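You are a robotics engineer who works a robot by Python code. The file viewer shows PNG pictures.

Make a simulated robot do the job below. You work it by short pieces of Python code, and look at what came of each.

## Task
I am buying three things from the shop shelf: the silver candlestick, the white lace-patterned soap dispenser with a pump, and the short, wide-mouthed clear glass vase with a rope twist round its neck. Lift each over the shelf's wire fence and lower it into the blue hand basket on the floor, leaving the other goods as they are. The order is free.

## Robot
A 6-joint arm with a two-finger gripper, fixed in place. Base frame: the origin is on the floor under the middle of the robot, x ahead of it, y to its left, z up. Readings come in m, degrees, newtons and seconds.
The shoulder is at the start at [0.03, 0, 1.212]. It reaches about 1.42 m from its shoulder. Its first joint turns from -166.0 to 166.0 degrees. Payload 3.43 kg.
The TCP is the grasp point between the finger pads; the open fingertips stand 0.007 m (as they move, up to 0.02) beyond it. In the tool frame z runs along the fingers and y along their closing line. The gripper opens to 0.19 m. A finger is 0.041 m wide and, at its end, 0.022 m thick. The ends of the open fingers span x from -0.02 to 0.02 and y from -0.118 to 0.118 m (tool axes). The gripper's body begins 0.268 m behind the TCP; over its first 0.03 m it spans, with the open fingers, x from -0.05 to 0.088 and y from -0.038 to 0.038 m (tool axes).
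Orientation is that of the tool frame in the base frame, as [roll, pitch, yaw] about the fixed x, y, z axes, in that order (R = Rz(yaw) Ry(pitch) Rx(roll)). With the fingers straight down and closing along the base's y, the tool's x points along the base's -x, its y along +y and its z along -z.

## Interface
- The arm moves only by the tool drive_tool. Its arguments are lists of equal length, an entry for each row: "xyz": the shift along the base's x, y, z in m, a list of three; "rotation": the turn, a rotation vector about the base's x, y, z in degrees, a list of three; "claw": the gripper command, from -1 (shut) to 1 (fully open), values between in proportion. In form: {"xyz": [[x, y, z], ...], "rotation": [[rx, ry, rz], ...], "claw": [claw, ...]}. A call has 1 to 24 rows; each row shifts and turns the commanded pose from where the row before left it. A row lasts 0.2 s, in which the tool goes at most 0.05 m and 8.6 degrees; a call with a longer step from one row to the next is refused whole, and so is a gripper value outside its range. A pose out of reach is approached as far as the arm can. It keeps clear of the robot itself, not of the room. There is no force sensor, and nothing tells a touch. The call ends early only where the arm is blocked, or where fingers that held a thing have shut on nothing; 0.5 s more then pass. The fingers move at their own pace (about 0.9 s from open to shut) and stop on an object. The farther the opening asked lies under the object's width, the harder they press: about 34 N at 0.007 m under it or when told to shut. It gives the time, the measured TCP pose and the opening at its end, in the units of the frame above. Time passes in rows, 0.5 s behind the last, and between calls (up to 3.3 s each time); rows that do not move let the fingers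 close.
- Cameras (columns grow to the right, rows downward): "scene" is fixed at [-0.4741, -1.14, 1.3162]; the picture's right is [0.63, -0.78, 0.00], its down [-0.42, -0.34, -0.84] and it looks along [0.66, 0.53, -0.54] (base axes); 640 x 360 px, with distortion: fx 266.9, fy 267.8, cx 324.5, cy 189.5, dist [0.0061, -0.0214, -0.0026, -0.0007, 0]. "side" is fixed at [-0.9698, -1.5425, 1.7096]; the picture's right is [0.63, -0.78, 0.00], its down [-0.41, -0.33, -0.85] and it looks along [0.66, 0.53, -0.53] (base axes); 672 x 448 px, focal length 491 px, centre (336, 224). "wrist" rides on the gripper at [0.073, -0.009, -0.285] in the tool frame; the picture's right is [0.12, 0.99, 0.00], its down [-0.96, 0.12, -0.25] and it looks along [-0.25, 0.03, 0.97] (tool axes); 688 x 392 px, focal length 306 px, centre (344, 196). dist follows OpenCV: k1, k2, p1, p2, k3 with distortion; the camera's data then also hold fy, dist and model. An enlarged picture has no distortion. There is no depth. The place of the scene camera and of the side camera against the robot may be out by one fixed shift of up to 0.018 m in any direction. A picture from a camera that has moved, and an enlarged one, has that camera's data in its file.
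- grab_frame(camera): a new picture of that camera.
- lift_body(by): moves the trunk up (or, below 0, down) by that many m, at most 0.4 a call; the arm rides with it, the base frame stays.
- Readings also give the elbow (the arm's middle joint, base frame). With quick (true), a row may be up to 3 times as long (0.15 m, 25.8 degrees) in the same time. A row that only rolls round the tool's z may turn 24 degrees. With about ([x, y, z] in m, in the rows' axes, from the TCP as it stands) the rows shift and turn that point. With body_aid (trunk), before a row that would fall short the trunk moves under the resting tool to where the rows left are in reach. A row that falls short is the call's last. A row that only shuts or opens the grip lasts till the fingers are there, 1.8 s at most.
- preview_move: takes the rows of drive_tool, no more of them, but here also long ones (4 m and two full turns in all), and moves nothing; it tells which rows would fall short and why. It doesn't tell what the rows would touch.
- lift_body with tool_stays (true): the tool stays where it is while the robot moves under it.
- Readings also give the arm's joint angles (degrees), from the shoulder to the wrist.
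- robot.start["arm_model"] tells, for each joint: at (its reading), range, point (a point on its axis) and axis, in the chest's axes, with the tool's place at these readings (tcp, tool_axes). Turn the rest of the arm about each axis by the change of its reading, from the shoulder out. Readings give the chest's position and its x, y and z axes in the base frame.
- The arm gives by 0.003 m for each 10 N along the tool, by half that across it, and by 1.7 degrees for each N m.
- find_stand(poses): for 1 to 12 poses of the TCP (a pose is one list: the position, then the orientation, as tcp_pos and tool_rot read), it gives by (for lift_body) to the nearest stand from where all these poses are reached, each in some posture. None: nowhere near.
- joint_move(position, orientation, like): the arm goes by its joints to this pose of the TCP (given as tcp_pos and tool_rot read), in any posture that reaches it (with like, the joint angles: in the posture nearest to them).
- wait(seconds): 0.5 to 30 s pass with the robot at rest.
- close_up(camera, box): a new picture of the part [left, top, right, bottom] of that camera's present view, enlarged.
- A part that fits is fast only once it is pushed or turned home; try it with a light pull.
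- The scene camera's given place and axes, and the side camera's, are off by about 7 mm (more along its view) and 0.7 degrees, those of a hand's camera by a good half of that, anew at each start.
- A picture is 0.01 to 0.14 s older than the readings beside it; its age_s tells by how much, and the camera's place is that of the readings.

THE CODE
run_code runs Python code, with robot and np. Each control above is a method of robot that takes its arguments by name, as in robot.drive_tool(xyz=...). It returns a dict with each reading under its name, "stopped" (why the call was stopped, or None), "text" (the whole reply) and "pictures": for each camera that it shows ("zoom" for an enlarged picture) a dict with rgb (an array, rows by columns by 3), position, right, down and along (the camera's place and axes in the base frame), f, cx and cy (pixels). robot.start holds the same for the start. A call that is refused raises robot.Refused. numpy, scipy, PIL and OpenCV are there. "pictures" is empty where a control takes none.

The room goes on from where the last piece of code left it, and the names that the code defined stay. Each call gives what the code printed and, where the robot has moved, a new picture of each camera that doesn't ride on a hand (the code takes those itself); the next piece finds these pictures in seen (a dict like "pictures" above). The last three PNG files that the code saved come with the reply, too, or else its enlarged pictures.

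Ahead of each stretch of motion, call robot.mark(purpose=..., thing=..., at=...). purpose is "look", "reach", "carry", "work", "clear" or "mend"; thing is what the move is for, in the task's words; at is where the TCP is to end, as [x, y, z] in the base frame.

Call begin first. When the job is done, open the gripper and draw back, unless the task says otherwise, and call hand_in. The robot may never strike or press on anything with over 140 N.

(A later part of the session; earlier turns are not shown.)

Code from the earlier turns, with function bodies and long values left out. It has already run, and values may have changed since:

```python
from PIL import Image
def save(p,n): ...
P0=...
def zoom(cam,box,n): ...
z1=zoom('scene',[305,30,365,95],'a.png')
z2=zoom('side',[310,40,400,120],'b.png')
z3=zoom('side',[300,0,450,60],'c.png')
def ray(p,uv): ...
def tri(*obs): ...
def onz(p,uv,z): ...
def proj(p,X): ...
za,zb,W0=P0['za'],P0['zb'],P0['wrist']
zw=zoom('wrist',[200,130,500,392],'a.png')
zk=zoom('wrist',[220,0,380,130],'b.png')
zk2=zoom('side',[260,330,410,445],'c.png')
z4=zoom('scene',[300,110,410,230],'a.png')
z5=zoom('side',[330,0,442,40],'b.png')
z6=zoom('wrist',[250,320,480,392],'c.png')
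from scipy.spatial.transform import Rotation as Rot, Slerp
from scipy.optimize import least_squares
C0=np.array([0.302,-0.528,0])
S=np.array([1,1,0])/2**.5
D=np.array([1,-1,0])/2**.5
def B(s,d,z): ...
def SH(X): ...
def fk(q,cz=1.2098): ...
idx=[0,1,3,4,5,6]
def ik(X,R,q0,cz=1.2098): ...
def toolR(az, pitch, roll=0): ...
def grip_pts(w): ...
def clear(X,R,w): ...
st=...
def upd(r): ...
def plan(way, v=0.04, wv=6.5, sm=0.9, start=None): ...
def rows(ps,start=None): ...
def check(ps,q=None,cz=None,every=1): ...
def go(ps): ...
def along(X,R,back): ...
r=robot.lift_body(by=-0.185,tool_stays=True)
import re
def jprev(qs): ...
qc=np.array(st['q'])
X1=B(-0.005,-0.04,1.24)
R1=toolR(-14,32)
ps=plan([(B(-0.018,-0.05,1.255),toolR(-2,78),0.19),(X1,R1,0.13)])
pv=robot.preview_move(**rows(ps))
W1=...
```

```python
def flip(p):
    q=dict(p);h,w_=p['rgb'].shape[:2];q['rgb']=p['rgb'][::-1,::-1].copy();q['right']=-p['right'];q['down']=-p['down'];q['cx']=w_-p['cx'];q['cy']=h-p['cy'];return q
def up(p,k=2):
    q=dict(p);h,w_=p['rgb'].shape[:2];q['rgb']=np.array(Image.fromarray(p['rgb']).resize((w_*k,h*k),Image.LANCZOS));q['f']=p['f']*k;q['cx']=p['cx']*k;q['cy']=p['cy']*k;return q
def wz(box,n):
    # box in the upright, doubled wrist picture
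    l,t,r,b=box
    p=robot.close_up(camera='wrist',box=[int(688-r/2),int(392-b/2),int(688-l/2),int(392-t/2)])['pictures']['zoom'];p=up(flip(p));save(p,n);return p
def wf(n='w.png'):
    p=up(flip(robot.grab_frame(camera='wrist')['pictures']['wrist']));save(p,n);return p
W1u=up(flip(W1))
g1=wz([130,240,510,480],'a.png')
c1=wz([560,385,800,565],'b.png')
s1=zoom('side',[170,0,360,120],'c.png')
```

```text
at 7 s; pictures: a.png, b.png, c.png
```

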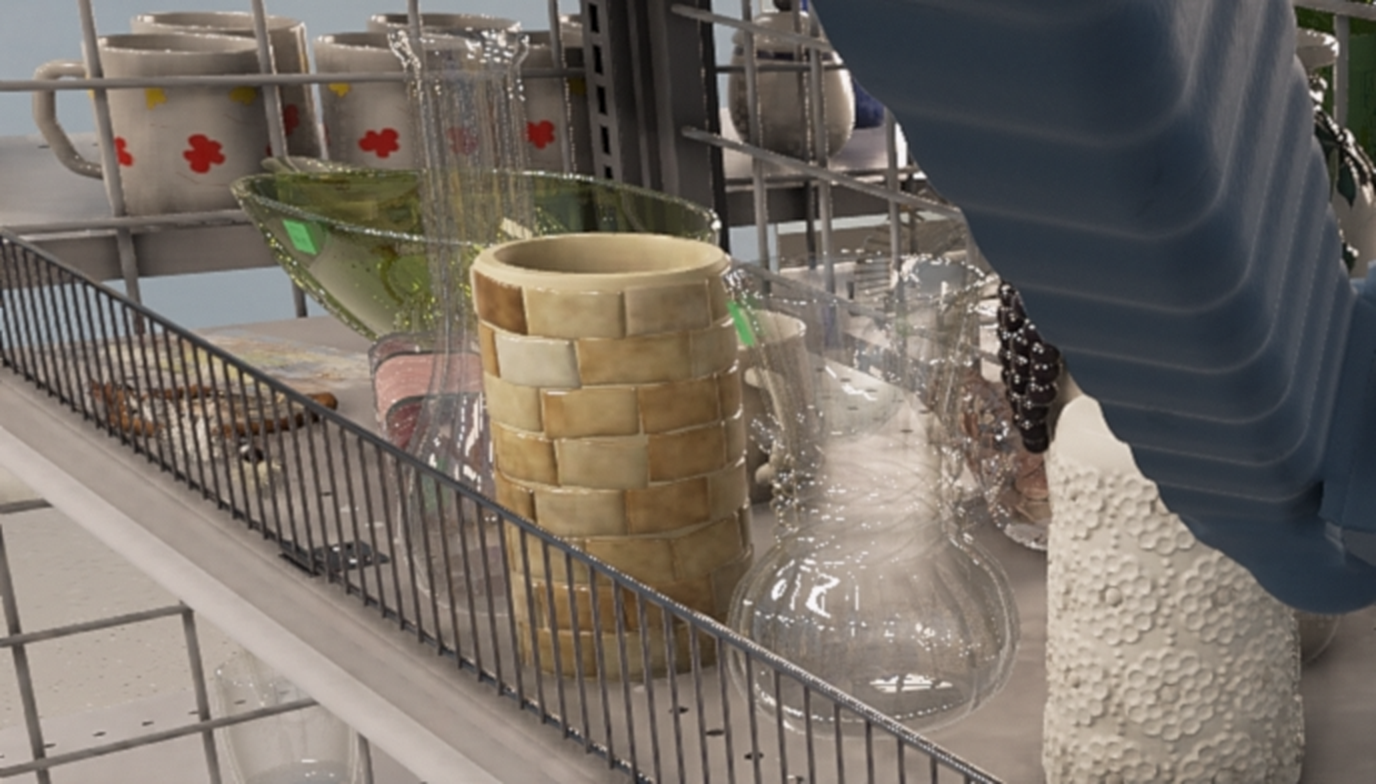

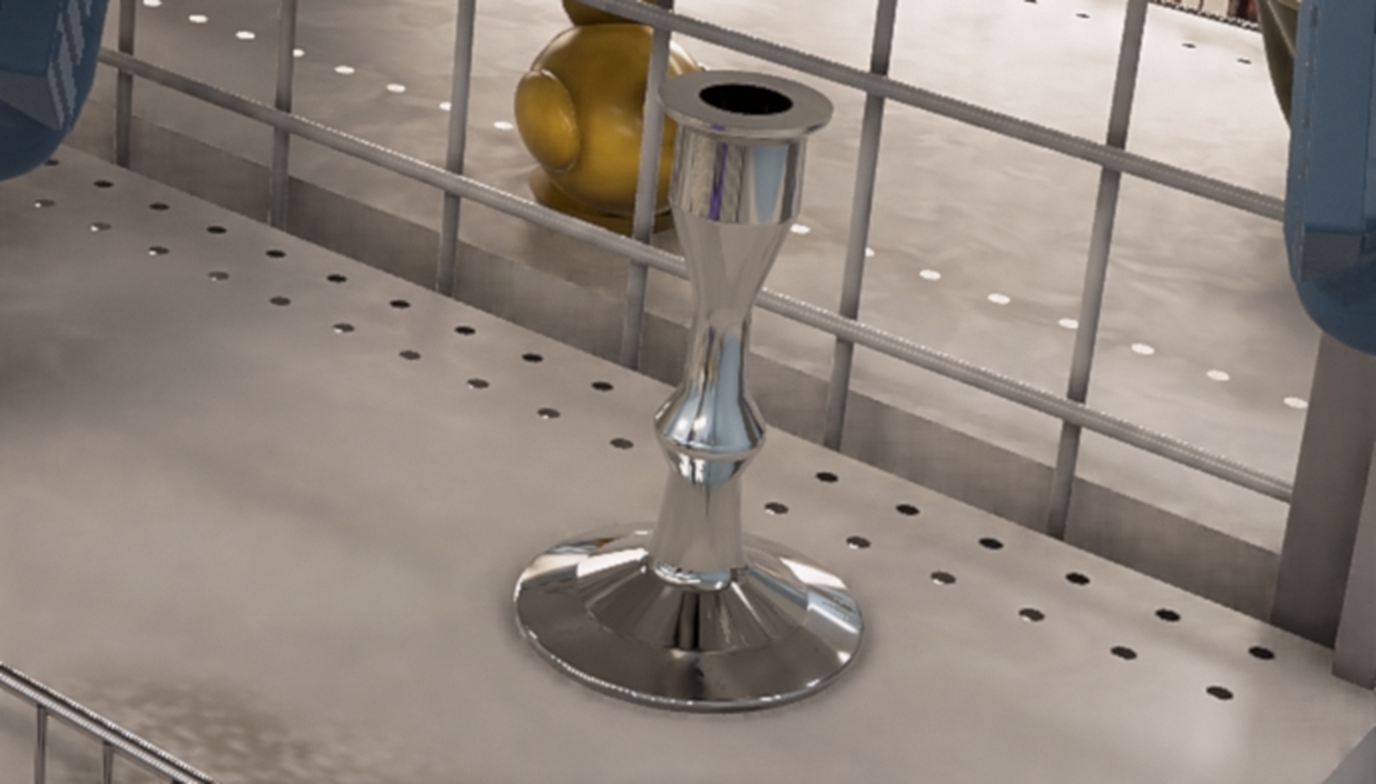

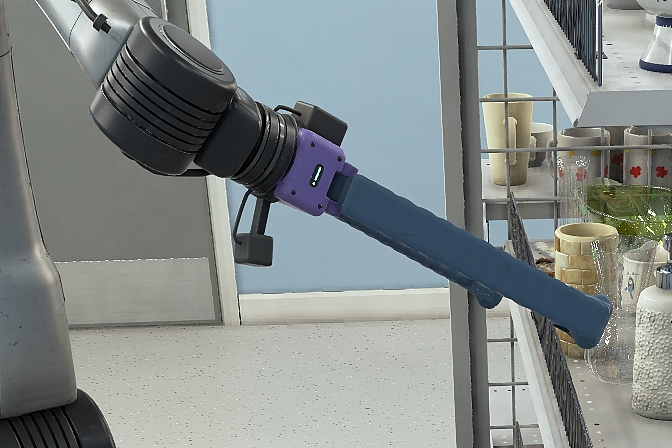

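```python
v1=wz([280,305,480,470],'a.png')
v2=zoom('side',[322,62,382,122],'b.png')
def T(n,*o):
    X,e=tri(*o);print(n,SH(X),e);return X
T('candle base',(c1,(689,613)),(z6,(131,126)))
T('candle base',(c1,(689,613)),(z6,(131,126)),(zb,(393,352)))
T('candle stem foot',(c1,(698,568)),(z6,(128,138)))
T('candle knob',(c1,(711,435)),(z6,(119,174)))
T('candle top',(c1,(746,100)),(z2,(546,343)))
T('candle top',(c1,(746,100)),(z1,(541,218)))
T('upper corner',(W1u,(735,55)),(z6,(248,131)))
T('lower corner',(W1u,(657,772)),(zw,(328,64)))
T('clip',(W1u,(515,604)),(zw,(394,188)))
T('fence top',(W1u,(678,628)),(zw,(317,84)))
T('vase bulb',(g1,(872,630)),(z2,(281,335)))
for z in (.995,1.0,1.005): print(z,SH(onz(c1,(689,613),z+.003)),SH(onz(z6,(131,126),z+.003)))
def prof(p,X,pts):
    # heights and widths on the vertical axis through X from left/right outline points
    for a,b in pts:
        n=(X-p['position'])*[1,1,0];n/=np.linalg.norm(n);Q=[]
        for uv in(a,b):
            o,d=ray(p,uv);Q.append(o+d*((X-o)@n)/(d@n))
        print(SH((Q[0]+Q[1])/2),'width %.4f'%np.linalg.norm(Q[0]-Q[1]))
prof(c1,B(.154,.222,1),[((514,607),(865,622)),((651,566),(746,571)),((667,468),(745,472)),((655,432),(767,437)),((692,330),(747,333)),((671,195),(802,201)),((676,135),(806,141)),((659,96),(834,104))])
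```

```text
candle base [0.1636 0.2336 0.9787] [0.0007, 0.0007]
candle base [0.1582 0.225  0.9908] [0.0054, 0.002, 0.0041]
candle stem foot [0.1636 0.2345 0.9914] [0.0001, 0.0001]
candle knob [0.1645 0.2352 1.0282] [0.0001, 0.0001]
candle top [0.1586 0.2248 1.1268] [0.0051, 0.0051]
candle top [0.1453 0.2062 1.1352] [0.0056, 0.0056]
upper corner [ 0.0088 -0.0104  1.3907] [0.0009, 0.0009]
lower corner [ 0.01   -0.0075  0.9555] [0.0003, 0.0003]
clip [0.1906 0.0239 0.9814] [0.0, 0.0]
fence top [ 0.0073 -0.0001  1.069 ] [0.003, 0.003]
vase bulb [0.5184 0.0918 1.0253] [0.0035, 0.0035]
0.995 [0.1464 0.205  0.998 ] [0.1551 0.2232 0.998 ]
1.0 [0.1418 0.1977 1.003 ] [0.1531 0.2205 1.003 ]
1.005 [0.1371 0.1903 1.008 ] [0.151  0.2177 1.008 ]
[0.1562 0.2206 0.987 ] width 0.0874
[0.1552 0.2212 1.    ] width 0.0235
[0.1558 0.2209 1.027 ] width 0.0191
[0.1556 0.221  1.0366] width 0.0273
[0.156  0.2207 1.064 ] width 0.0132
[0.1555 0.2211 1.0985] width 0.0310
[0.1558 0.2209 1.1136] width 0.0305
[0.1555 0.221  1.1231] width 0.0409
at 7 s; pictures: a.png, b.png
```

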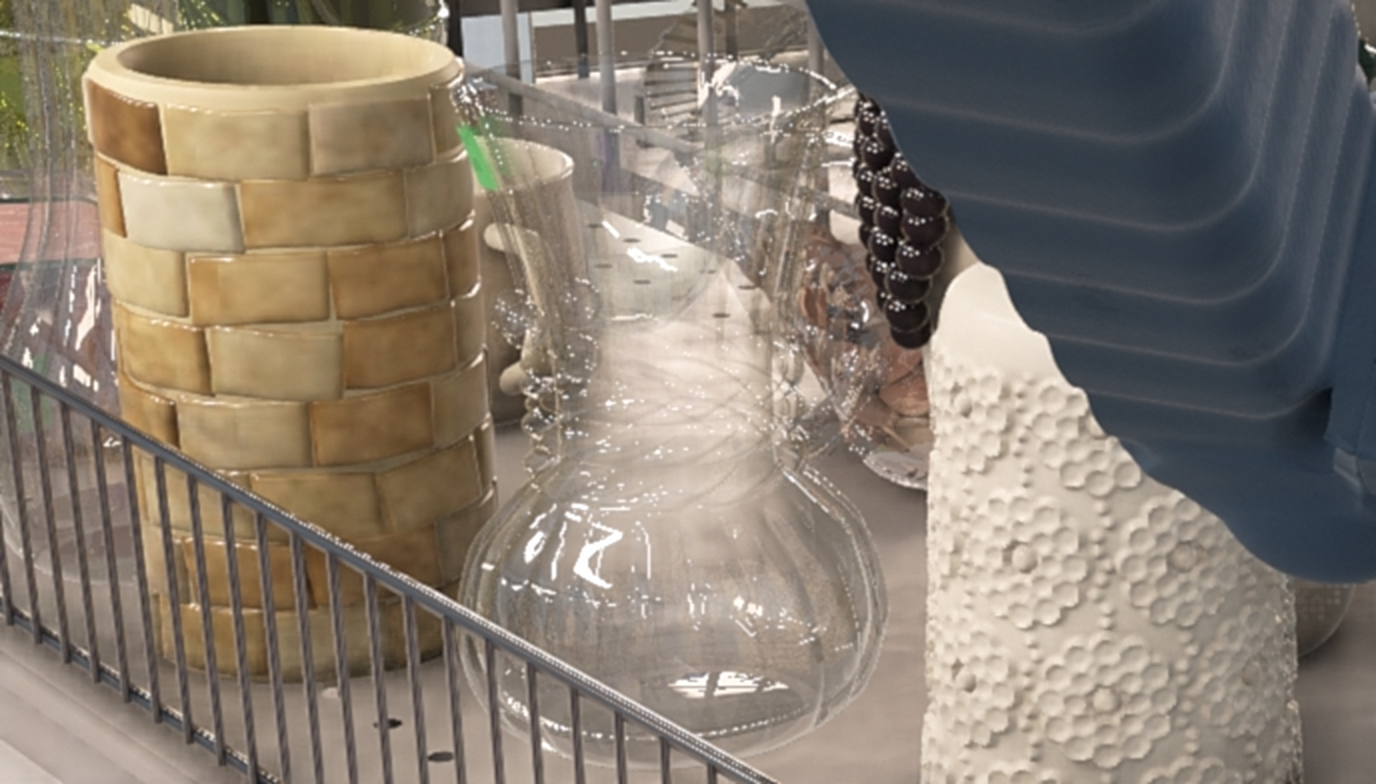

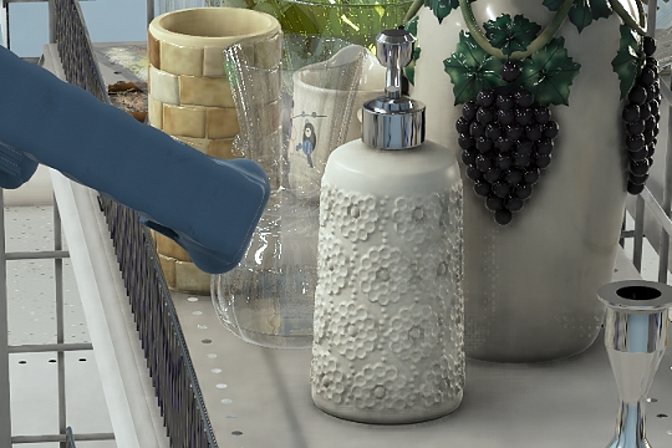

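```python
e1=wz([480,560,860,784],'a.png')
s2=zoom('side',[325,115,437,190],'b.png')
s3=zoom('scene',[310,75,416,135],'c.png')
```

```text
at 7 s; pictures: a.png, b.png, c.png
```

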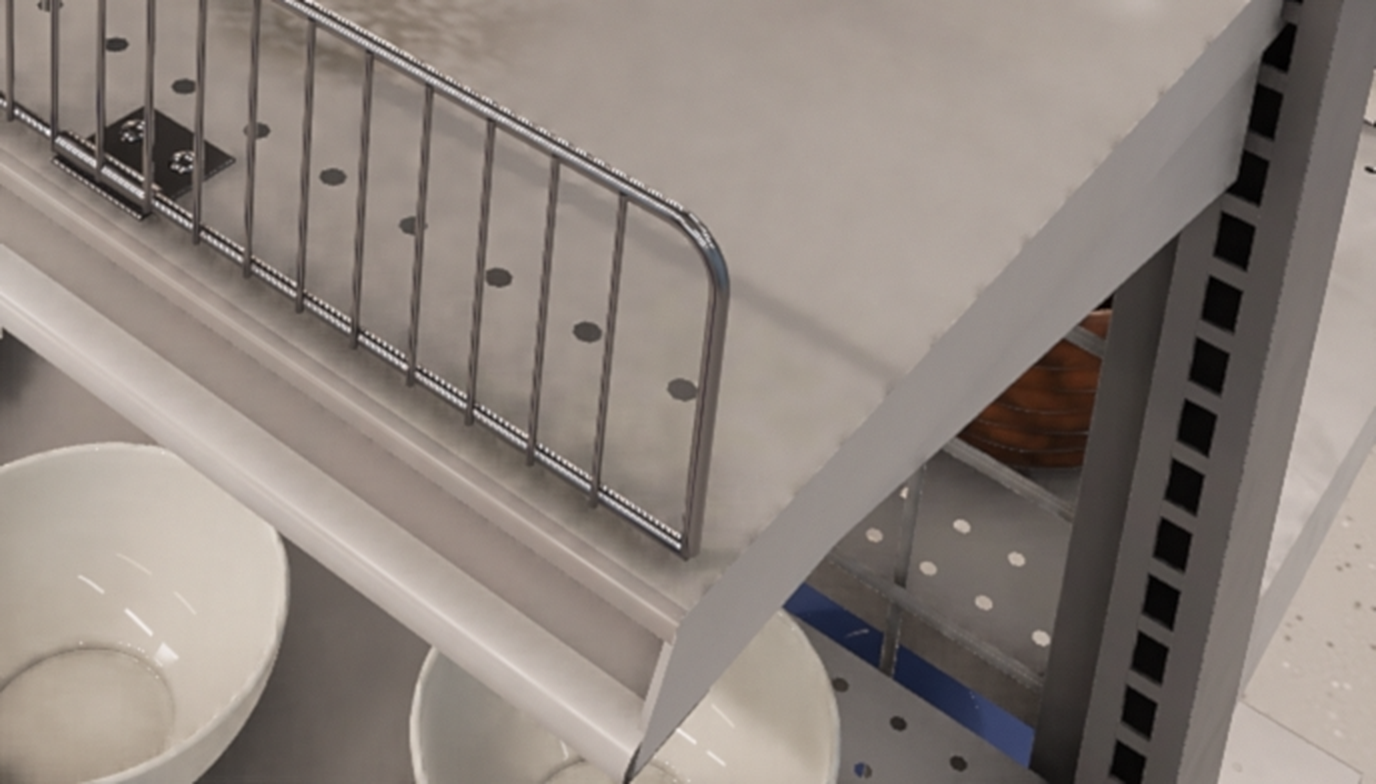

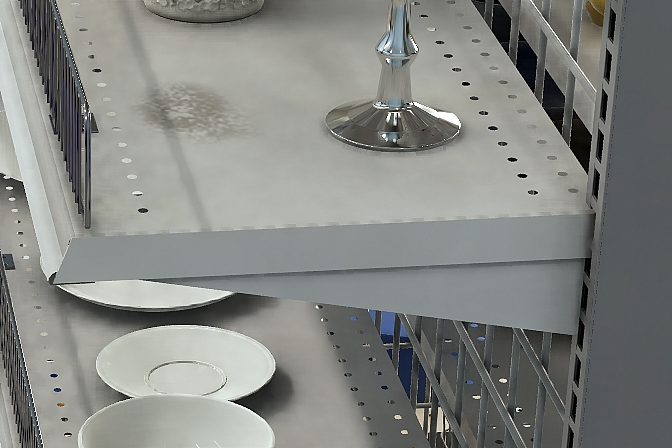

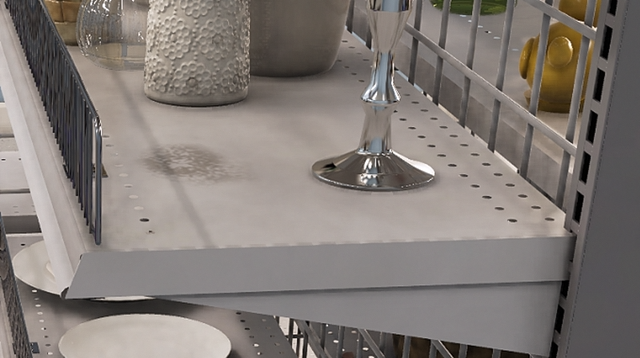

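```python
f1=wz([470,270,910,520],'a.png')
from PIL import ImageDraw
def overlay(p,pts,n,k=2,lines=()):
    im=Image.fromarray(p['rgb']).resize((p['rgb'].shape[1]*k,p['rgb'].shape[0]*k),Image.LANCZOS);d=ImageDraw.Draw(im)
    for X in pts:
        u,v=proj(p,X)*k;d.ellipse([u-2,v-2,u+2,v+2],fill='red')
    for L in lines: d.line([tuple(proj(p,X)*k) for X in L],fill='yellow')
    im.save(n)
XW1,RW1=st['X'].copy(),st['R'].copy()
overlay(s1,[st['X']+st['R']@np.array([x,0,z]) for x in np.arange(-.1,.101,.05) for z in np.arange(0,-.51,-.05)],'b.png')
s4=zoom('scene',[225,0,345,67],'c.png')
```

```text
at 7 s; pictures: a.png, b.png, c.png
```

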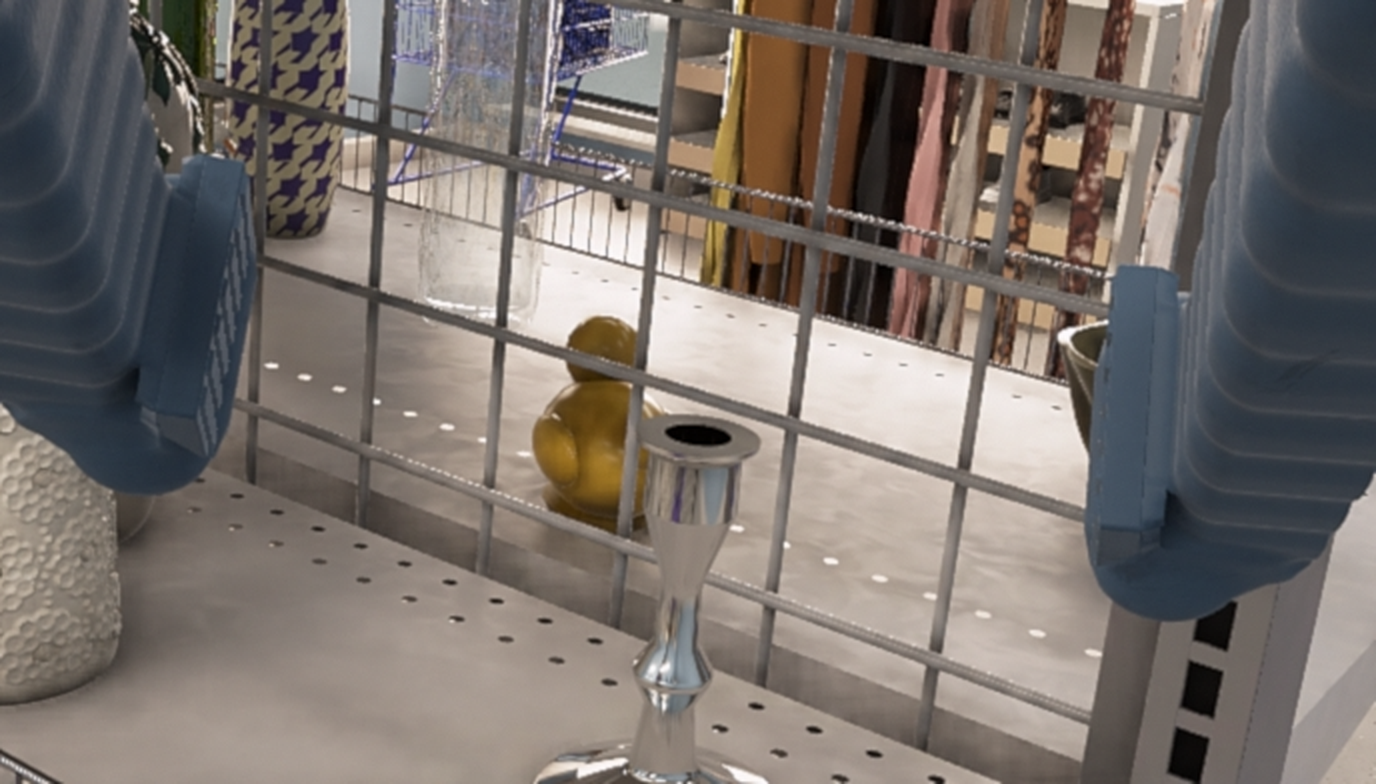

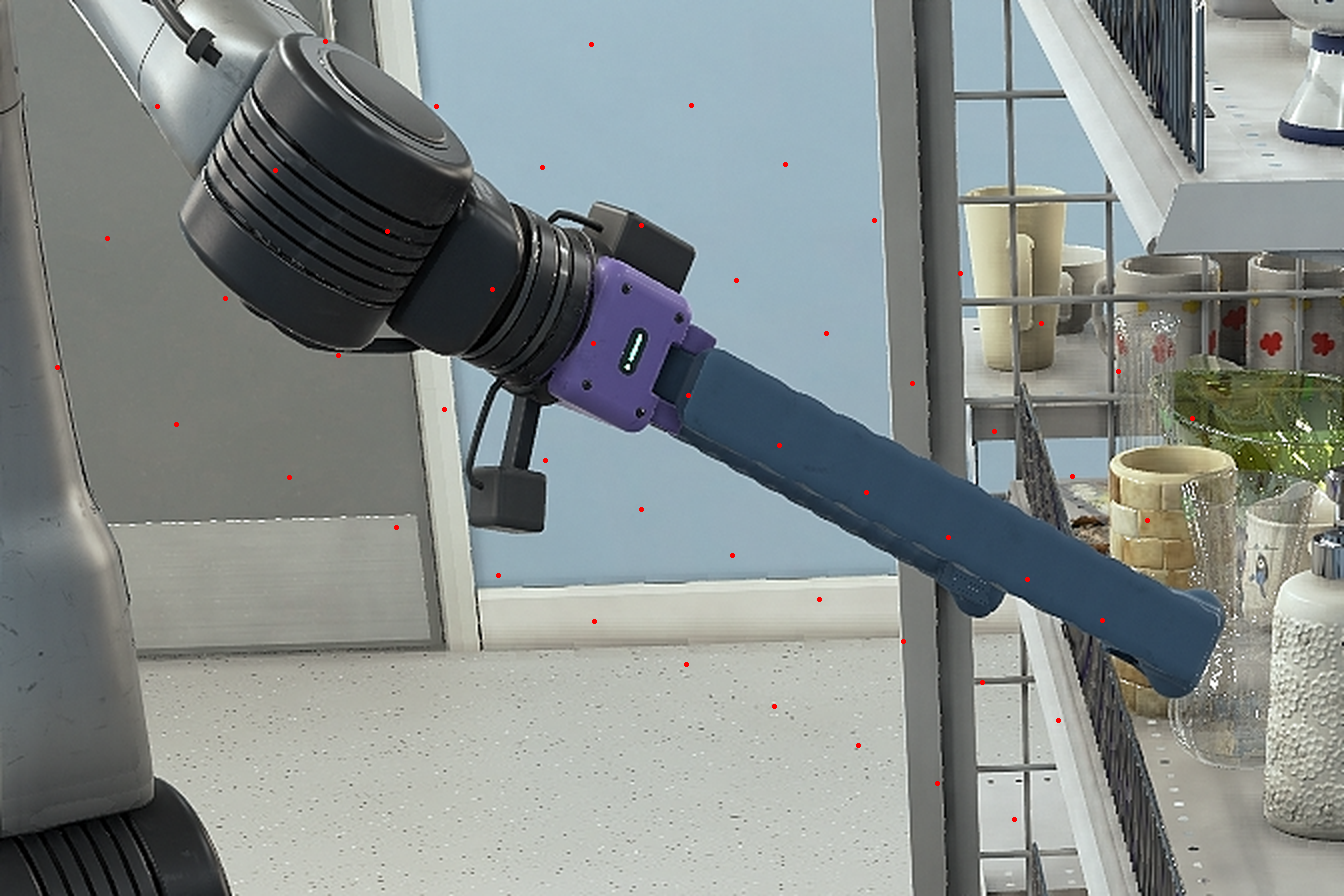

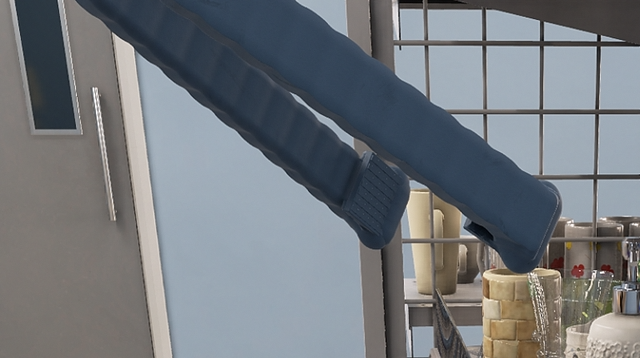

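```python
RW0=Rot.from_euler('xyz',robot.start['tool_rot'],degrees=True).as_matrix()
for p in (W0,zw,z6,zk): p['cam']=0;p['Rt']=RW0
for p in (W1u,g1,c1,v1,e1,f1): p['cam']=0;p['Rt']=RW1
for p in (zb,z2,z3,z5,zk2,s1,s2,v2,P0['side']): p['cam']=1;p['Rt']=np.eye(3)
for p in (za,z1,z4,s3,s4,P0['scene']): p['cam']=2;p['Rt']=np.eye(3)
CAL=np.zeros(18)
def cor(p,c=None):
    c=(CAL if c is None else c)[6*p['cam']:6*p['cam']+6];q={k:v for k,v in p.items()}
    E=Rot.from_rotvec(p['Rt']@c[3:]).as_matrix();q['position']=p['position']+p['Rt']@c[:3]
    for k in('right','down','along'): q[k]=E@p[k]
    return q
OBS={'cbase':[(c1,(689,613)),(z6,(131,126)),(s2,(393,124)),(s3,(373,171))],
 'ctop':[(c1,(746,100)),(z2,(546,343)),(z1,(541,218)),(v2,(639,293))],
 'upcorner':[(W1u,(735,55)),(z6,(248,131)),(z5,(15,214))],
 'locorner':[(e1,(627,782)),(zw,(328,64)),(s2,(51,283)),(s3,(63,297))],
 'h1':[(e1,(682,389)),(s2,(143,210)),(s3,(144,220))],
 'h2':[(e1,(587,331)),(s2,(137,193)),(zw,(308,116))],
 'h3':[(e1,(498,277)),(s2,(132,176)),(zw,(322,132))],
 'h5':[(e1,(333,177)),(s2,(122,145)),(zw,(348,163))],
 'bk':[(c1,(1123,653)),(s2,(522,176)),(s3,(500,208))],
 'bk0':[(c1,(1219,692)),(s2,(533,192)),(s3,(513,220))],
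 'weave':[(g1,(602,257)),(z1,(252,116)),(z2,(228,141))],
 'k1':[(zk,(242,121)),(zk2,(378,287))],'k2':[(zk,(293,73)),(zk2,(290,297))],'k3':[(zk,(386,304)),(zk2,(343,57))],'k4':[(zk,(433,261)),(zk2,(266,65))],
 'estop':[(zw,(492,10)),(P0['side'],(252,278.5)),(P0['scene'],(256,227))]}
FLAT=['h1','h2','h3','h5','bk','bk0']
def ba():
    global CAL,PT
    ks=list(OBS);x0=np.r_[np.zeros(18),np.concatenate([tri(*OBS[k])[0] for k in ks])]
    def f(x):
        c=x[:18];r=[c[:3]/.0025,c[3:6]/np.radians(.25),c[6:9]/.009,c[9:12]/np.radians(.45),c[12:15]/.009,c[15:]/np.radians(.45)]
        Pn={k:x[18+3*i:21+3*i] for i,k in enumerate(ks)}
        for k in ks:
            for p,uv in OBS[k]:
                o,d=ray(cor(p,c),uv);v=Pn[k]-o;r.append(np.cross(d,v)/(.0007+.0007*np.linalg.norm(v)))
        zs=np.array([Pn[k][2] for k in FLAT]);r.append((zs-zs.mean())/.0005)
        zs=np.array([Pn[k][2] for k in('k1','k2','k3','k4')]);r.append((zs-zs.mean())/.001)
        return np.concatenate(r)
    s=least_squares(f,x0,x_scale=.01);CAL=s.x[:18];PT={k:s.x[18+3*i:21+3*i] for i,k in enumerate(ks)}
    sd=np.sqrt(np.diag(np.linalg.inv(s.jac.T@s.jac)))
    print('cost',s.cost);print(CAL.reshape(3,6)*[1000,1000,1000,57.3,57.3,57.3])
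    for i,k in enumerate(ks): print(k,SH(PT[k]),sd[18+3*i:21+3*i],tri(*[(cor(p),uv) for p,uv in OBS[k]])[1])
ba()
for uv in [(222,310),(1103,405)]:
    o,d=ray(cor(f1),uv);o=RW1.T@(o-XW1);d=RW1.T@d;print('pad',o+d*(0-o[2])/d[2])
```

```text
cost 229.65565764315141
[[ -4.0982   0.5754  -0.234   -0.1755  -1.0202  -1.5194]
 [ 13.6531  -5.467    7.031   -0.6859  -0.2855   0.5585]
 [ 15.9304 -13.8753   0.4951  -0.9993  -0.2602   0.4248]]
cbase [0.1744 0.2337 0.9944] [0.0028 0.003  0.0026] [0.0051, 0.0053, 0.0005, 0.0006]
ctop [0.1685 0.2297 1.1336] [0.0032 0.003  0.0023] [0.0005, 0.0004, 0.0012, 0.0004]
upcorner [ 0.0138 -0.0126  1.3997] [0.0014 0.0025 0.0022] [0.0008, 0.0013, 0.0009]
locorner [ 0.0184 -0.0029  0.9584] [0.0023 0.0028 0.0022] [0.0056, 0.0055, 0.0028, 0.0012]
h1 [0.0448 0.0496 0.9978] [0.0023 0.0029 0.0021] [0.0011, 0.0031, 0.0033]
h2 [0.0627 0.0499 0.9979] [0.0021 0.0028 0.0021] [0.0081, 0.0007, 0.0076]
h3 [0.0891 0.0491 0.9979] [0.0022 0.0029 0.0021] [0.0074, 0.0012, 0.0067]
h5 [0.1415 0.048  0.9979] [0.0023 0.0029 0.0021] [0.0068, 0.0016, 0.0059]
bk [0.0773 0.2973 0.9976] [0.003  0.0032 0.0021] [0.0014, 0.0009, 0.0009]
bk0 [0.0509 0.298  0.9976] [0.0029 0.0032 0.0021] [0.0014, 0.0007, 0.0012]
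weave [0.6559 0.0624 1.1456] [0.0096 0.0064 0.0033] [0.0023, 0.0013, 0.0011]
k1 [-0.4602  0.0035  0.2268] [0.0041 0.0045 0.0053] [0.0028, 0.0028]
k2 [-0.464  -0.0825  0.2268] [0.0041 0.0045 0.0053] [0.0004, 0.0004]
k3 [-0.1707 -0.0039  0.2269] [0.0042 0.0045 0.0053] [0.0005, 0.0005]
k4 [-0.1762 -0.0875  0.2271] [0.0042 0.0045 0.0053] [0.0019, 0.0019]
estop [ 0.2794 -0.3679  0.2408] [0.0045 0.0059 0.0063] [0.0015, 0.0004, 0.0016]
pad [-0.0094  0.0773  0.    ]
pad [-0.014  -0.0608  0.    ]
at 7 s; pictures: none, as the robot has not moved
```

```python
OBS['h1']=[(e1,(682,389)),(s2,(143,210)),(s3,(144,220)),(zw,(308,116))]
OBS['h2']=[(e1,(587,331)),(s2,(137,193)),(zw,(322,132))]
OBS['h3']=[(e1,(498,277)),(s2,(132,176)),(zw,(335,147))]
OBS['h5']=[(e1,(412,225)),(s2,(127,160)),(zw,(348,163))]
ba()
for uv in [(222,310),(1103,405)]:
    o,d=ray(cor(f1),uv);o=RW1.T@(o-XW1);d=RW1.T@d;print('pad',o+d*(0-o[2])/d[2])
```

```text
cost 20.542017718829115
[[ -0.0074   1.6475   1.8102   0.0643  -0.214   -0.2619]
 [ -1.7644   0.0875  -1.9612  -0.154    0.1359  -0.1459]
 [  4.135  -13.1104 -13.5899  -0.4099  -0.0016  -0.1131]]
cbase [0.1651 0.2324 0.9816] [0.0027 0.003  0.0025] [0.0003, 0.0006, 0.0003, 0.0006]
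ctop [0.1642 0.2315 1.12  ] [0.0032 0.003  0.0023] [0.0006, 0.0005, 0.0014, 0.0005]
upcorner [ 0.0102 -0.0121  1.3905] [0.0014 0.0025 0.0022] [0.0006, 0.0006, 0.0001]
locorner [ 0.013  -0.0078  0.9483] [0.0022 0.0028 0.0022] [0.0007, 0.0021, 0.002, 0.0006]
h1 [0.0463 0.05   0.9817] [0.0021 0.0028 0.0021] [0.0013, 0.0026, 0.0031, 0.0011]
h2 [0.0733 0.0502 0.9812] [0.0021 0.0029 0.0021] [0.0002, 0.0001, 0.0001]
h3 [0.0996 0.0499 0.9813] [0.0022 0.0029 0.0021] [0.0002, 0.0005, 0.0006]
h5 [0.1271 0.0502 0.9812] [0.0023 0.0029 0.0021] [0.0003, 0.0005, 0.0007]
bk [0.0734 0.297  0.9811] [0.003  0.0032 0.0021] [0.0004, 0.0009, 0.0009]
bk0 [0.0468 0.2973 0.9811] [0.0029 0.0032 0.0021] [0.0004, 0.0008, 0.001]
weave [0.6504 0.0685 1.1382] [0.0096 0.0062 0.0033] [0.0003, 0.0009, 0.001]
k1 [-0.4795 -0.0176  0.2327] [0.004  0.0045 0.0052] [0.0018, 0.0018]
k2 [-0.4816 -0.1031  0.2327] [0.0041 0.0045 0.0052] [0.0017, 0.0017]
k3 [-0.1909 -0.0197  0.2326] [0.0041 0.0044 0.0052] [0.0002, 0.0002]
k4 [-0.1945 -0.1028  0.2328] [0.0041 0.0045 0.0052] [0.0019, 0.0019]
estop [ 0.2648 -0.3727  0.2458] [0.0044 0.0058 0.0061] [0.0007, 0.0023, 0.0016]
pad [-0.0022  0.0745  0.    ]
pad [-0.0039 -0.0621  0.    ]
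at 7 s; pictures: none, as the robot has not moved
```

```python
import inspect
SYM=[(f1,XW1,(245,165),(1116,268)),(f1,XW1,(190,418),(1098,530)),(f1,XW1,(150,494),(1168,620))]
def symres(c=None):
    out=[]
    for p,Xt,a,b in SYM:
        ys=[]
        for uv in(a,b):
            o,d=ray(cor(p,c),uv);o=p['Rt'].T@(o-Xt);d=p['Rt'].T@d;ys.append((o+d*(-.012-o[2])/d[2])[1])
        out.append(np.mean(ys))
    return np.array(out)
print(symres(np.zeros(18)),symres())
OBS['h1']=[(e1,(682,389)),(s2,(143,210)),(zw,(308,116))]
def ba():
    global CAL,PT
    ks=list(OBS);x0=np.r_[np.zeros(18),np.concatenate([tri(*OBS[k])[0] for k in ks])]
    def f(x):
        c=x[:18];r=[c[:3]/.0025,c[3:6]/np.radians(.25),c[6:9]/.009,c[9:12]/np.radians(.45),c[12:15]/.009,c[15:]/np.radians(.45),symres(c)/.0015]
        Pn={k:x[18+3*i:21+3*i] for i,k in enumerate(ks)}
        for k in ks:
            for p,uv in OBS[k]:
                o,d=ray(cor(p,c),uv);v=Pn[k]-o;r.append(np.cross(d,v)/(.0007+.0007*np.linalg.norm(v)))
        zs=np.array([Pn[k][2] for k in FLAT]);r.append((zs-zs.mean())/.0005)
        zs=np.array([Pn[k][2] for k in('k1','k2','k3','k4')]);r.append((zs-zs.mean())/.001)
        return np.concatenate(r)
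    s=least_squares(f,x0,x_scale=.01);CAL=s.x[:18];PT={k:s.x[18+3*i:21+3*i] for i,k in enumerate(ks)}
    print('cost',s.cost,symres());print(CAL.reshape(3,6)*[1000,1000,1000,57.3,57.3,57.3])
    for i,k in enumerate(ks): print(k,SH(PT[k]),tri(*[(cor(p),uv) for p,uv in OBS[k]])[1])
ba()
print('fence foot',SH(onz(cor(e1),(688,558),.981)))
def ond(p,uv,dd):
    o,d=ray(cor(p),uv);return SH(o+d*(dd-(o-C0)@D)/(d@D))
def ons(p,uv,ss):
    o,d=ray(cor(p),uv);return SH(o+d*(ss-(o-C0)@S)/(d@S))
print('fence top',ond(e1,(620,180),.02),ond(e1,(370,40),.02))
print('bracket',[ons(z5,uv,.01) for uv in[(115,213),(628,201),(620,302)]])
print('soap');prof(cor(v2),B(.415,.15,1),[((312,395),(465,395)),((320,185),(462,185)),((363,140),(426,140)),((363,105),(426,105)),((380,32),(414,32))])
print(SH(onz(cor(v2),(388,395),.985)),SH(onz(cor(z6),(447,305),.985)),SH(onz(cor(W1u),(470,472),.985)))
print('vase',SH(tri((cor(v1),(662,92)),(cor(v2),(300,48)))[0]));prof(cor(v1),B(.53,.1,1),[((458,612),(888,598)),((525,420),(805,410)),((515,270),(805,262)),((458,92),(865,90))])
print('rim outer',[SH(onz(cor(zk),uv,.233))[:2] for uv in[(175,172),(350,18),(163,232),(268,362),(325,362),(510,210),(518,155),(418,18)]])
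print('rim inner',[SH(onz(cor(zk),uv,.228))[:2] for uv in[(270,108),(408,272),(228,285),(456,88)]])
print('rim side',[SH(onz(cor(zk2),uv,.233))[:2] for uv in[(99,190),(112,190),(540,165),(524,165),(305,60),(335,290)]])
print('floor',[SH(onz(cor(zk),uv,.005))[:2] for uv in[(255,208),(380,97),(243,243),(305,328),(415,97),(482,188)]])
print('foot side',[SH(onz(cor(zk2),uv,.0))[:2] for uv in[(185,429),(470,404)]])
```

```text
[0.0041 0.0047 0.0012] [0.0058 0.0062 0.0026]
cost 14.773748799304395 [ 0.0014  0.0019 -0.0017]
[[  0.3677  -2.7949   2.4005   0.0363  -0.1073  -0.2616]
 [ -1.4967  -2.3136  -3.3303  -0.097    0.2093  -0.1996]
 [  3.2806 -11.9943  -8.9515  -0.4332   0.3017  -0.3314]]
cbase [0.1611 0.2341 0.9803] [0.0002, 0.0004, 0.0001, 0.0004]
ctop [0.1605 0.2335 1.1185] [0.0003, 0.0002, 0.0008, 0.0004]
upcorner [ 0.0069 -0.0093  1.3893] [0.0006, 0.0006, 0.0001]
locorner [ 0.0088 -0.0064  0.9485] [0.0012, 0.0025, 0.0014, 0.0006]
h1 [0.0426 0.0528 0.9792] [0.0006, 0.0001, 0.0007]
h2 [0.0698 0.0525 0.9792] [0.0001, 0.0001, 0.0001]
h3 [0.0962 0.0522 0.9792] [0.0002, 0.0006, 0.0005]
h5 [0.1237 0.0524 0.9792] [0.0001, 0.0005, 0.0006]
bk [0.0701 0.2988 0.9791] [0.0002, 0.0005, 0.0004]
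bk0 [0.0434 0.299  0.9792] [0.0002, 0.0003, 0.0003]
weave [0.6518 0.0726 1.1352] [0.0003, 0.0004, 0.0006]
k1 [-0.4838 -0.0171  0.2337] [0.002, 0.002]
k2 [-0.4858 -0.1025  0.2338] [0.0016, 0.0016]
k3 [-0.1955 -0.0191  0.2336] [0.0002, 0.0002]
k4 [-0.1991 -0.1021  0.2338] [0.0019, 0.0019]
estop [ 0.2595 -0.3717  0.2478] [0.0009, 0.0015, 0.0007]
fence foot [0.0142 0.0152 0.981 ]
fence top [0.0426 0.02   1.0526] [0.1104 0.02   1.0529]
bracket [array([0.01  , 0.0445, 1.3877]), array([0.01  , 0.3241, 1.3876]), array([0.01  , 0.3253, 1.3349])]
soap
[0.4153 0.1483 0.9794] width 0.0889
[0.4155 0.1468 1.1021] width 0.0800
[0.4153 0.1481 1.1274] width 0.0353
[0.4154 0.1477 1.1468] width 0.0351
[0.4153 0.148  1.1868] width 0.0187
[0.3997 0.1455 0.985 ] [0.4119 0.1455 0.985 ] [0.4151 0.1506 0.985 ]
vase [0.5384 0.1108 1.1467]
[0.5284 0.1029 1.0142] width 0.0984
[0.5286 0.1026 1.0656] width 0.0627
[0.5282 0.1033 1.1044] width 0.0640
[0.5268 0.1059 1.1486] width 0.0883
rim outer [array([-0.4921,  0.094 ]), array([-0.4895, -0.2012]), array([-0.4475,  0.1565]), array([-0.2357,  0.1566]), array([-0.1877,  0.095 ]), array([-0.1867, -0.2232]), array([-0.2334, -0.272 ]), array([-0.437 , -0.2687])]
rim inner [array([-0.475 , -0.0539]), array([-0.2094, -0.0683]), array([-0.3456,  0.1338]), array([-0.346 , -0.2578])]
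rim side [array([-0.3421, -0.2731]), array([-0.3436, -0.2606]), array([-0.3601,  0.1568]), array([-0.3583,  0.1412]), array([-0.1954, -0.0587]), array([-0.4821, -0.0589])]
floor [array([-0.4521,  0.0608]), array([-0.454 , -0.1909]), array([-0.4252,  0.1094]), array([-0.2685,  0.116 ]), array([-0.4216, -0.2325]), array([-0.2591, -0.2342])]
foot side [array([-0.4478, -0.2049]), array([-0.4522,  0.0797])]
at 7 s; pictures: none, as the robot has not moved
```

```python
BOX={'b3':([.007,-.012,.945],[1.22,.33,.979]),'f3':([.012,.012,.979],[1.22,.024,1.057]),'b4':([.007,-.012,1.386],[1.22,.33,1.425]),'f4':([0.01,.012,1.42],[1.22,.33,1.7]),
     'br1':([.007,.045,1.368],[.012,.33,1.39]),'br2':([.007,.14,1.35],[.012,.33,1.39]),'br3':([.007,.23,1.333],[.012,.33,1.39]),
     'b2':([.007,-.012,.45],[1.22,.33,.63]),'back':([-.005,.315,0],[1.22,.40,1.9]),'b1':([-.005,-.03,0],[1.22,.7,.16]),
     'kN':([-.492,-.274,.1],[-.187,-.256,.24]),'kF':([-.492,.126,.1],[-.187,.157,.24]),'kL':([-.219,-.274,.0],[-.187,.157,.13]),'kL2':([-.212,-.274,.13],[-.187,.157,.24]),'kR':([-.492,-.274,0],[-.463,.157,.13]),'kR2':([-.492,-.274,.13],[-.470,.157,.24])}
CYL={'candle':(.1608,.234,.979,.139,.045),'soap':(.417,.151,.979,.21,.045),'vase':(.535,.107,.979,.168,.05),'weave':(.652,.073,.979,.157,.044),'grape':(.525,.235,.979,.265,.075)}
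def grip_pts(w):
    P=[];tip=.02-.013*(w/.19)**2
    for t in np.linspace(0,1,40):
        for sg in(-1,1):
            y=sg*((w/2+.013)*(1-t)+.026*t)
            for dx in(-.02,0,.02):
                for dy in(-.012,.012): P.append([dx,y+dy,tip-(tip+.235)*t,0])
    for z in np.arange(-.235,-.296,-.01):
        for x in np.linspace(-.057,.03,7):
            for y in((-.04,0,.04) if x>-.035 else(-.022,0,.022)): P.append([x,y,z,0])
    for z in np.arange(-.275,-.326,-.01):
        for x in np.linspace(.03,.093,6):
            for y in(-.038,-.01,.02): P.append([x,y,z,0])
    for z in np.arange(-.3,-.38,-.015): P.append([0,0,z,.042])
    P.append([0,0,-.415,.072])
    return np.array(P)
HELD=None
def hold(name,X,R):
    s,d,z,h,r=CYL[name];pr={'candle':[(0,.045),(.01,.04),(.139,.021)],'soap':[(0,.045),(.06,.043),(.13,.04),(.21,.04)],'vase':[(0,.04),(.035,.05),(.168,.045)]}[name]
    P=np.array([B(s+rr*np.cos(a),d+rr*np.sin(a),z+hh) for hh,rr in pr for a in np.linspace(0,6.28,24)])
    return np.c_[(P-X)@R,np.zeros(len(P))]
def dists(P,rad,skip=()):
    P=P-C0;P=np.c_[P@S,P@D,P[:,2]];out={}
    for k,(a,b) in BOX.items():
        if k not in skip: out[k]=(np.linalg.norm(np.maximum(0,np.maximum(np.array(a)-P,P-np.array(b))),axis=1)-rad).min()
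    for k,(s,d,z,h,r) in CYL.items():
        if k not in skip: out[k]=(np.hypot(np.maximum(0,np.hypot(P[:,0]-s,P[:,1]-d)-r),np.maximum(0,np.maximum(z-P[:,2],P[:,2]-z-h)))-rad).min()
    return out
def best(o,n=1): return ' '.join('%s %.3f'%(k,o[k]) for k in sorted(o,key=o.get)[:n])
def check(ps,q=None,cz=None,every=1,held=None,skip=()):
    q=st['q'] if q is None else q;cz=cz or st['cz']
    for i,(x,r,w) in enumerate(ps):
        qn,e=ik(x,r,q,cz);dq=np.abs(qn-q).max();q=qn
        if i%every==0 or i==len(ps)-1 or e>1e-3:
            G=grip_pts(w);pts=fk(q,cz)[2];F=np.linspace(pts[3],pts[5],12)
            o=dists(np.r_[G[:,:3]@r.T+x,F],np.r_[G[:,3],np.full(12,.058)],skip)
            h='' if held is None else '| held '+best(dists(held[:,:3]@r.T+x,0,tuple(skip)+('b3',)))
            print(i,SH(x).round(3),'w%.3f'%w,q[idx].round(0).astype(int),'dq%.0f'%dq,'FAIL %.3f'%e if e>1e-3 else '','BODY' if q[1]<-5.5 and 3<q[0]<128 else '',best(o,2),h)
    return q
XG=B(.1608,.234,.979+.114);RG=toolR(20,43);XG=XG+RG[:,2]*0.0
way=[(along(XG,RG,.13),RG,.085)]
ps=plan(way);q=check(ps,skip=['candle'])
ps2=plan([(XG,RG,.085)],v=.03,start=ps[-1]);q=check(ps2,q,skip=['candle'])
H=hold('candle',XG,RG)
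RP=toolR(-38,43)
way=[(B(.135,.205,1.15),RG,.03),(B(.10,.10,1.205),toolR(14,43),.03),(B(.075,-.02,1.205),toolR(14,43),.03),(B(.03,-.08,1.2),toolR(8,43),.03),(B(-.15,-.09,1.15),toolR(-18,43),.03),(B(-.28,-.02,.95),RP,.03),(B(-.293,.045,.42),RP,.03),(B(-.293,.05,.12),RP,.03)]
ps3=plan(way,start=ps2[-1],v=.045);q=check(ps3,q,held=H,skip=['candle'])
```

```text
0 [-0.004 -0.036  1.238] w0.129 [ 103   -2  117   61   77 -112] dq1   b4 0.129 br1 0.133 
1 [ 0.002 -0.02   1.234] w0.126 [ 101    0  115   60   76 -111] dq2   b4 0.122 br1 0.126 
2 [0.012 0.009 1.227] w0.121 [  96    3  111   59   76 -111] dq4   b4 0.105 br1 0.113 
3 [0.023 0.043 1.218] w0.114 [  92    7  106   57   76 -110] dq5   b4 0.087 br1 0.099 
4 [0.035 0.077 1.21 ] w0.108 [  88   11  100   55   77 -109] dq6   b4 0.072 br1 0.084 
5 [0.046 0.111 1.202] w0.101 [  84   16   94   52   79 -107] dq6   b4 0.063 br1 0.065 
6 [0.058 0.145 1.194] w0.094 [  81   21   87   50   81 -106] dq7   br1 0.051 b4 0.056 
7 [0.068 0.174 1.186] w0.089 [  78   25   80   48   84 -104] dq7   b4 0.049 br1 0.049 
8 [0.073 0.19  1.183] w0.086 [  76   27   75   47   86 -103] dq4   br1 0.045 b4 0.045 
9 [0.075 0.194 1.182] w0.085 [  76   28   74   47   86 -103] dq1   br1 0.044 b4 0.044 
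0 [0.076 0.195 1.18 ] w0.085 [  76   28   74   47   86 -103] dq0   br1 0.042 b4 0.042 
1 [0.085 0.199 1.171] w0.085 [  75   28   76   47   84 -104] dq1   br1 0.034 b4 0.036 
2 [0.1   0.206 1.156] w0.085 [  74   28   77   47   82 -104] dq2   br1 0.021 br2 0.021 
3 [0.118 0.214 1.137] w0.085 [  72   28   80   48   80 -105] dq3   br2 0.010 br1 0.020 
4 [0.136 0.222 1.119] w0.085 [  71   29   81   49   77 -106] dq3   br2 0.010 back 0.020 
5 [0.151 0.229 1.103] w0.085 [  70   29   83   49   75 -106] dq2   br2 0.010 back 0.013 
6 [0.159 0.233 1.095] w0.085 [  69   30   83   50   74 -107] dq1   b4 0.008 back 0.010 
7 [0.161 0.234 1.093] w0.085 [  69   30   84   50   74 -107] dq0   b4 0.006 back 0.009 
0 [0.159 0.232 1.097] w0.081 [  69   29   83   50   74 -106] dq0   b4 0.008 br2 0.010 | held back 0.038
1 [0.15  0.222 1.116] w0.063 [  70   28   83   49   76 -106] dq2   br2 0.006 br1 0.012 | held back 0.049
2 [0.136 0.199 1.145] w0.040 [  72   26   83   48   78 -105] dq2   br1 0.001 br2 0.002 | held back 0.071
3 [0.122 0.166 1.17 ] w0.031 [  74   22   86   48   79 -104] dq4   br1 0.000 b4 0.006 | held f3 0.097
4 [0.11  0.128 1.189] w0.030 [  77   18   90   48   80 -105] dq4   b4 0.003 br1 0.003 | held f3 0.062
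5 [0.098 0.088 1.201] w0.030 [  80   14   94   48   81 -106] dq4   b4 0.012 f4 0.025 | held f3 0.036
6 [0.089 0.045 1.205] w0.030 [  83   11   97   47   82 -108] dq4   b4 0.034 f4 0.051 | held f3 0.034
7 [0.078 0.002 1.205] w0.030 [  86    8  101   46   84 -111] dq4   b4 0.065 br1 0.081 | held f3 0.034
8 [ 0.059 -0.037  1.203] w0.030 [  91    6  104   46   85 -113] dq5   b4 0.094 br1 0.117 | held f3 0.032
9 [ 0.031 -0.067  1.199] w0.030 [  96    4  107   45   85 -115] dq5   f3 0.123 b4 0.128 | held f3 0.044
10 [-0.006 -0.081  1.19 ] w0.030 [ 101    4  109   46   84 -115] dq5   f3 0.130 b4 0.162 | held f3 0.053
11 [-0.049 -0.084  1.178] w0.030 [ 104    5  110   47   81 -115] dq4   f3 0.145 b3 0.194 | held f3 0.069
12 [-0.092 -0.087  1.166] w0.030 [ 108    5  110   48   78 -114] dq3   f3 0.158 b3 0.198 | held f3 0.098
13 [-0.132 -0.087  1.151] w0.030 [ 110    6  111   49   75 -114] dq4   f3 0.164 b3 0.201 | held f3 0.130
14 [-0.164 -0.081  1.125] w0.030 [ 111    8  113   51   70 -114] dq5   f3 0.168 b3 0.198 | held f3 0.154
15 [-0.189 -0.069  1.091] w0.030 [ 111   10  115   54   65 -115] dq5   f3 0.172 b3 0.191 | held f3 0.172
16 [-0.212 -0.057  1.055] w0.030 [ 111   13  117   57   60 -118] dq5   f3 0.185 b3 0.191 | held f3 0.193
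17 [-0.235 -0.044  1.019] w0.030 [ 110   16  118   61   55 -120] dq5   b3 0.202 f3 0.205 | held f3 0.222
18 [-0.258 -0.032  0.982] w0.030 [ 109   19  119   66   51 -123] dq5   b3 0.221 f3 0.227 | held f3 0.253
19 [-0.275 -0.021  0.944] w0.030 [ 109   22  120   72   47 -128] dq5   b3 0.238 f3 0.246 | held f3 0.268
20 [-0.281 -0.014  0.901] w0.030 [ 108   26  122   77   45 -134] dq6   b3 0.248 f3 0.260 | held f3 0.278
21 [-0.282 -0.009  0.857] w0.030 [ 108   30  123   83   44 -141] dq7   b3 0.257 f3 0.272 | held b2 0.269
22 [-0.283 -0.003  0.813] w0.030 [ 107   34  123   88   43 -148] dq7   b3 0.267 f3 0.287 | held b2 0.255
23 [-0.284  0.002  0.768] w0.030 [ 107   39  123   93   43 -155] dq7   b2 0.275 b3 0.281 | held b2 0.248
24 [-0.286  0.008  0.724] w0.030 [ 107   43  123   98   43 -161] dq6   b2 0.261 b3 0.296 | held b2 0.248
25 [-0.287  0.013  0.68 ] w0.030 [ 106   48  122  102   44 -166] dq5   b2 0.255 b3 0.314 | held b2 0.249
26 [-0.288  0.019  0.635] w0.030 [ 106   53  120  106   45 -171] dq5   b2 0.252 b3 0.326 | held b2 0.250
27 [-0.289  0.024  0.591] w0.030 [ 105   57  117  107   45 -172] dq5 FAIL 0.004  b2 0.253 kL2 0.325 | held kL2 0.239
28 [-0.29   0.03   0.546] w0.030 [ 105   62  114  107   45 -172] dq5 FAIL 0.010  b2 0.254 kL2 0.281 | held kL2 0.195
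29 [-0.291  0.035  0.502] w0.030 [ 105   66  110  107   45 -172] dq5 FAIL 0.015  kL2 0.237 kF 0.249 | held kL2 0.152
30 [-0.292  0.04   0.458] w0.030 [ 104   71  106  107   45 -172] dq5 FAIL 0.018  kL2 0.194 kF 0.206 | held kL2 0.109
31 [-0.293  0.044  0.413] w0.030 [ 104   76  102  107   45 -172] dq5 FAIL 0.021  kL2 0.151 kF 0.164 | held kL2 0.069
32 [-0.293  0.046  0.368] w0.030 [ 104   80   98  107   45 -172] dq5 FAIL 0.022  kL2 0.108 kF 0.125 | held kF 0.038
33 [-0.293  0.047  0.324] w0.030 [ 104   85   93  107   46 -172] dq5 FAIL 0.023  kL2 0.069 kF 0.092 | held kF 0.034
34 [-0.293  0.047  0.279] w0.030 [ 104   89   88  107   46 -172] dq5 FAIL 0.023  kL2 0.043 kF 0.061 | held kF 0.034
35 [-0.293  0.048  0.234] w0.030 [ 104   94   83  107   46 -172] dq5 FAIL 0.021  kL2 0.038 kF 0.045 | held kL 0.029
36 [-0.293  0.049  0.189] w0.030 [ 104   99   78  107   46 -172] dq5 FAIL 0.017  kL2 0.038 kF 0.044 | held kL 0.029
37 [-0.293  0.05   0.149] w0.030 [ 104  103   73  108   46 -172] dq5 FAIL 0.013  kL 0.033 kL2 0.038 | held kL 0.029
38 [-0.293  0.05   0.125] w0.030 [ 104  106   70  108   45 -172] dq3 FAIL 0.010  kL 0.031 kN 0.032 | held kL 0.029
39 [-0.293  0.05   0.12 ] w0.030 [ 104  106   69  108   45 -172] dq1 FAIL 0.009  kN 0.028 kL 0.031 | held kL 0.029
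at 7 s; pictures: none, as the robot has not moved
```

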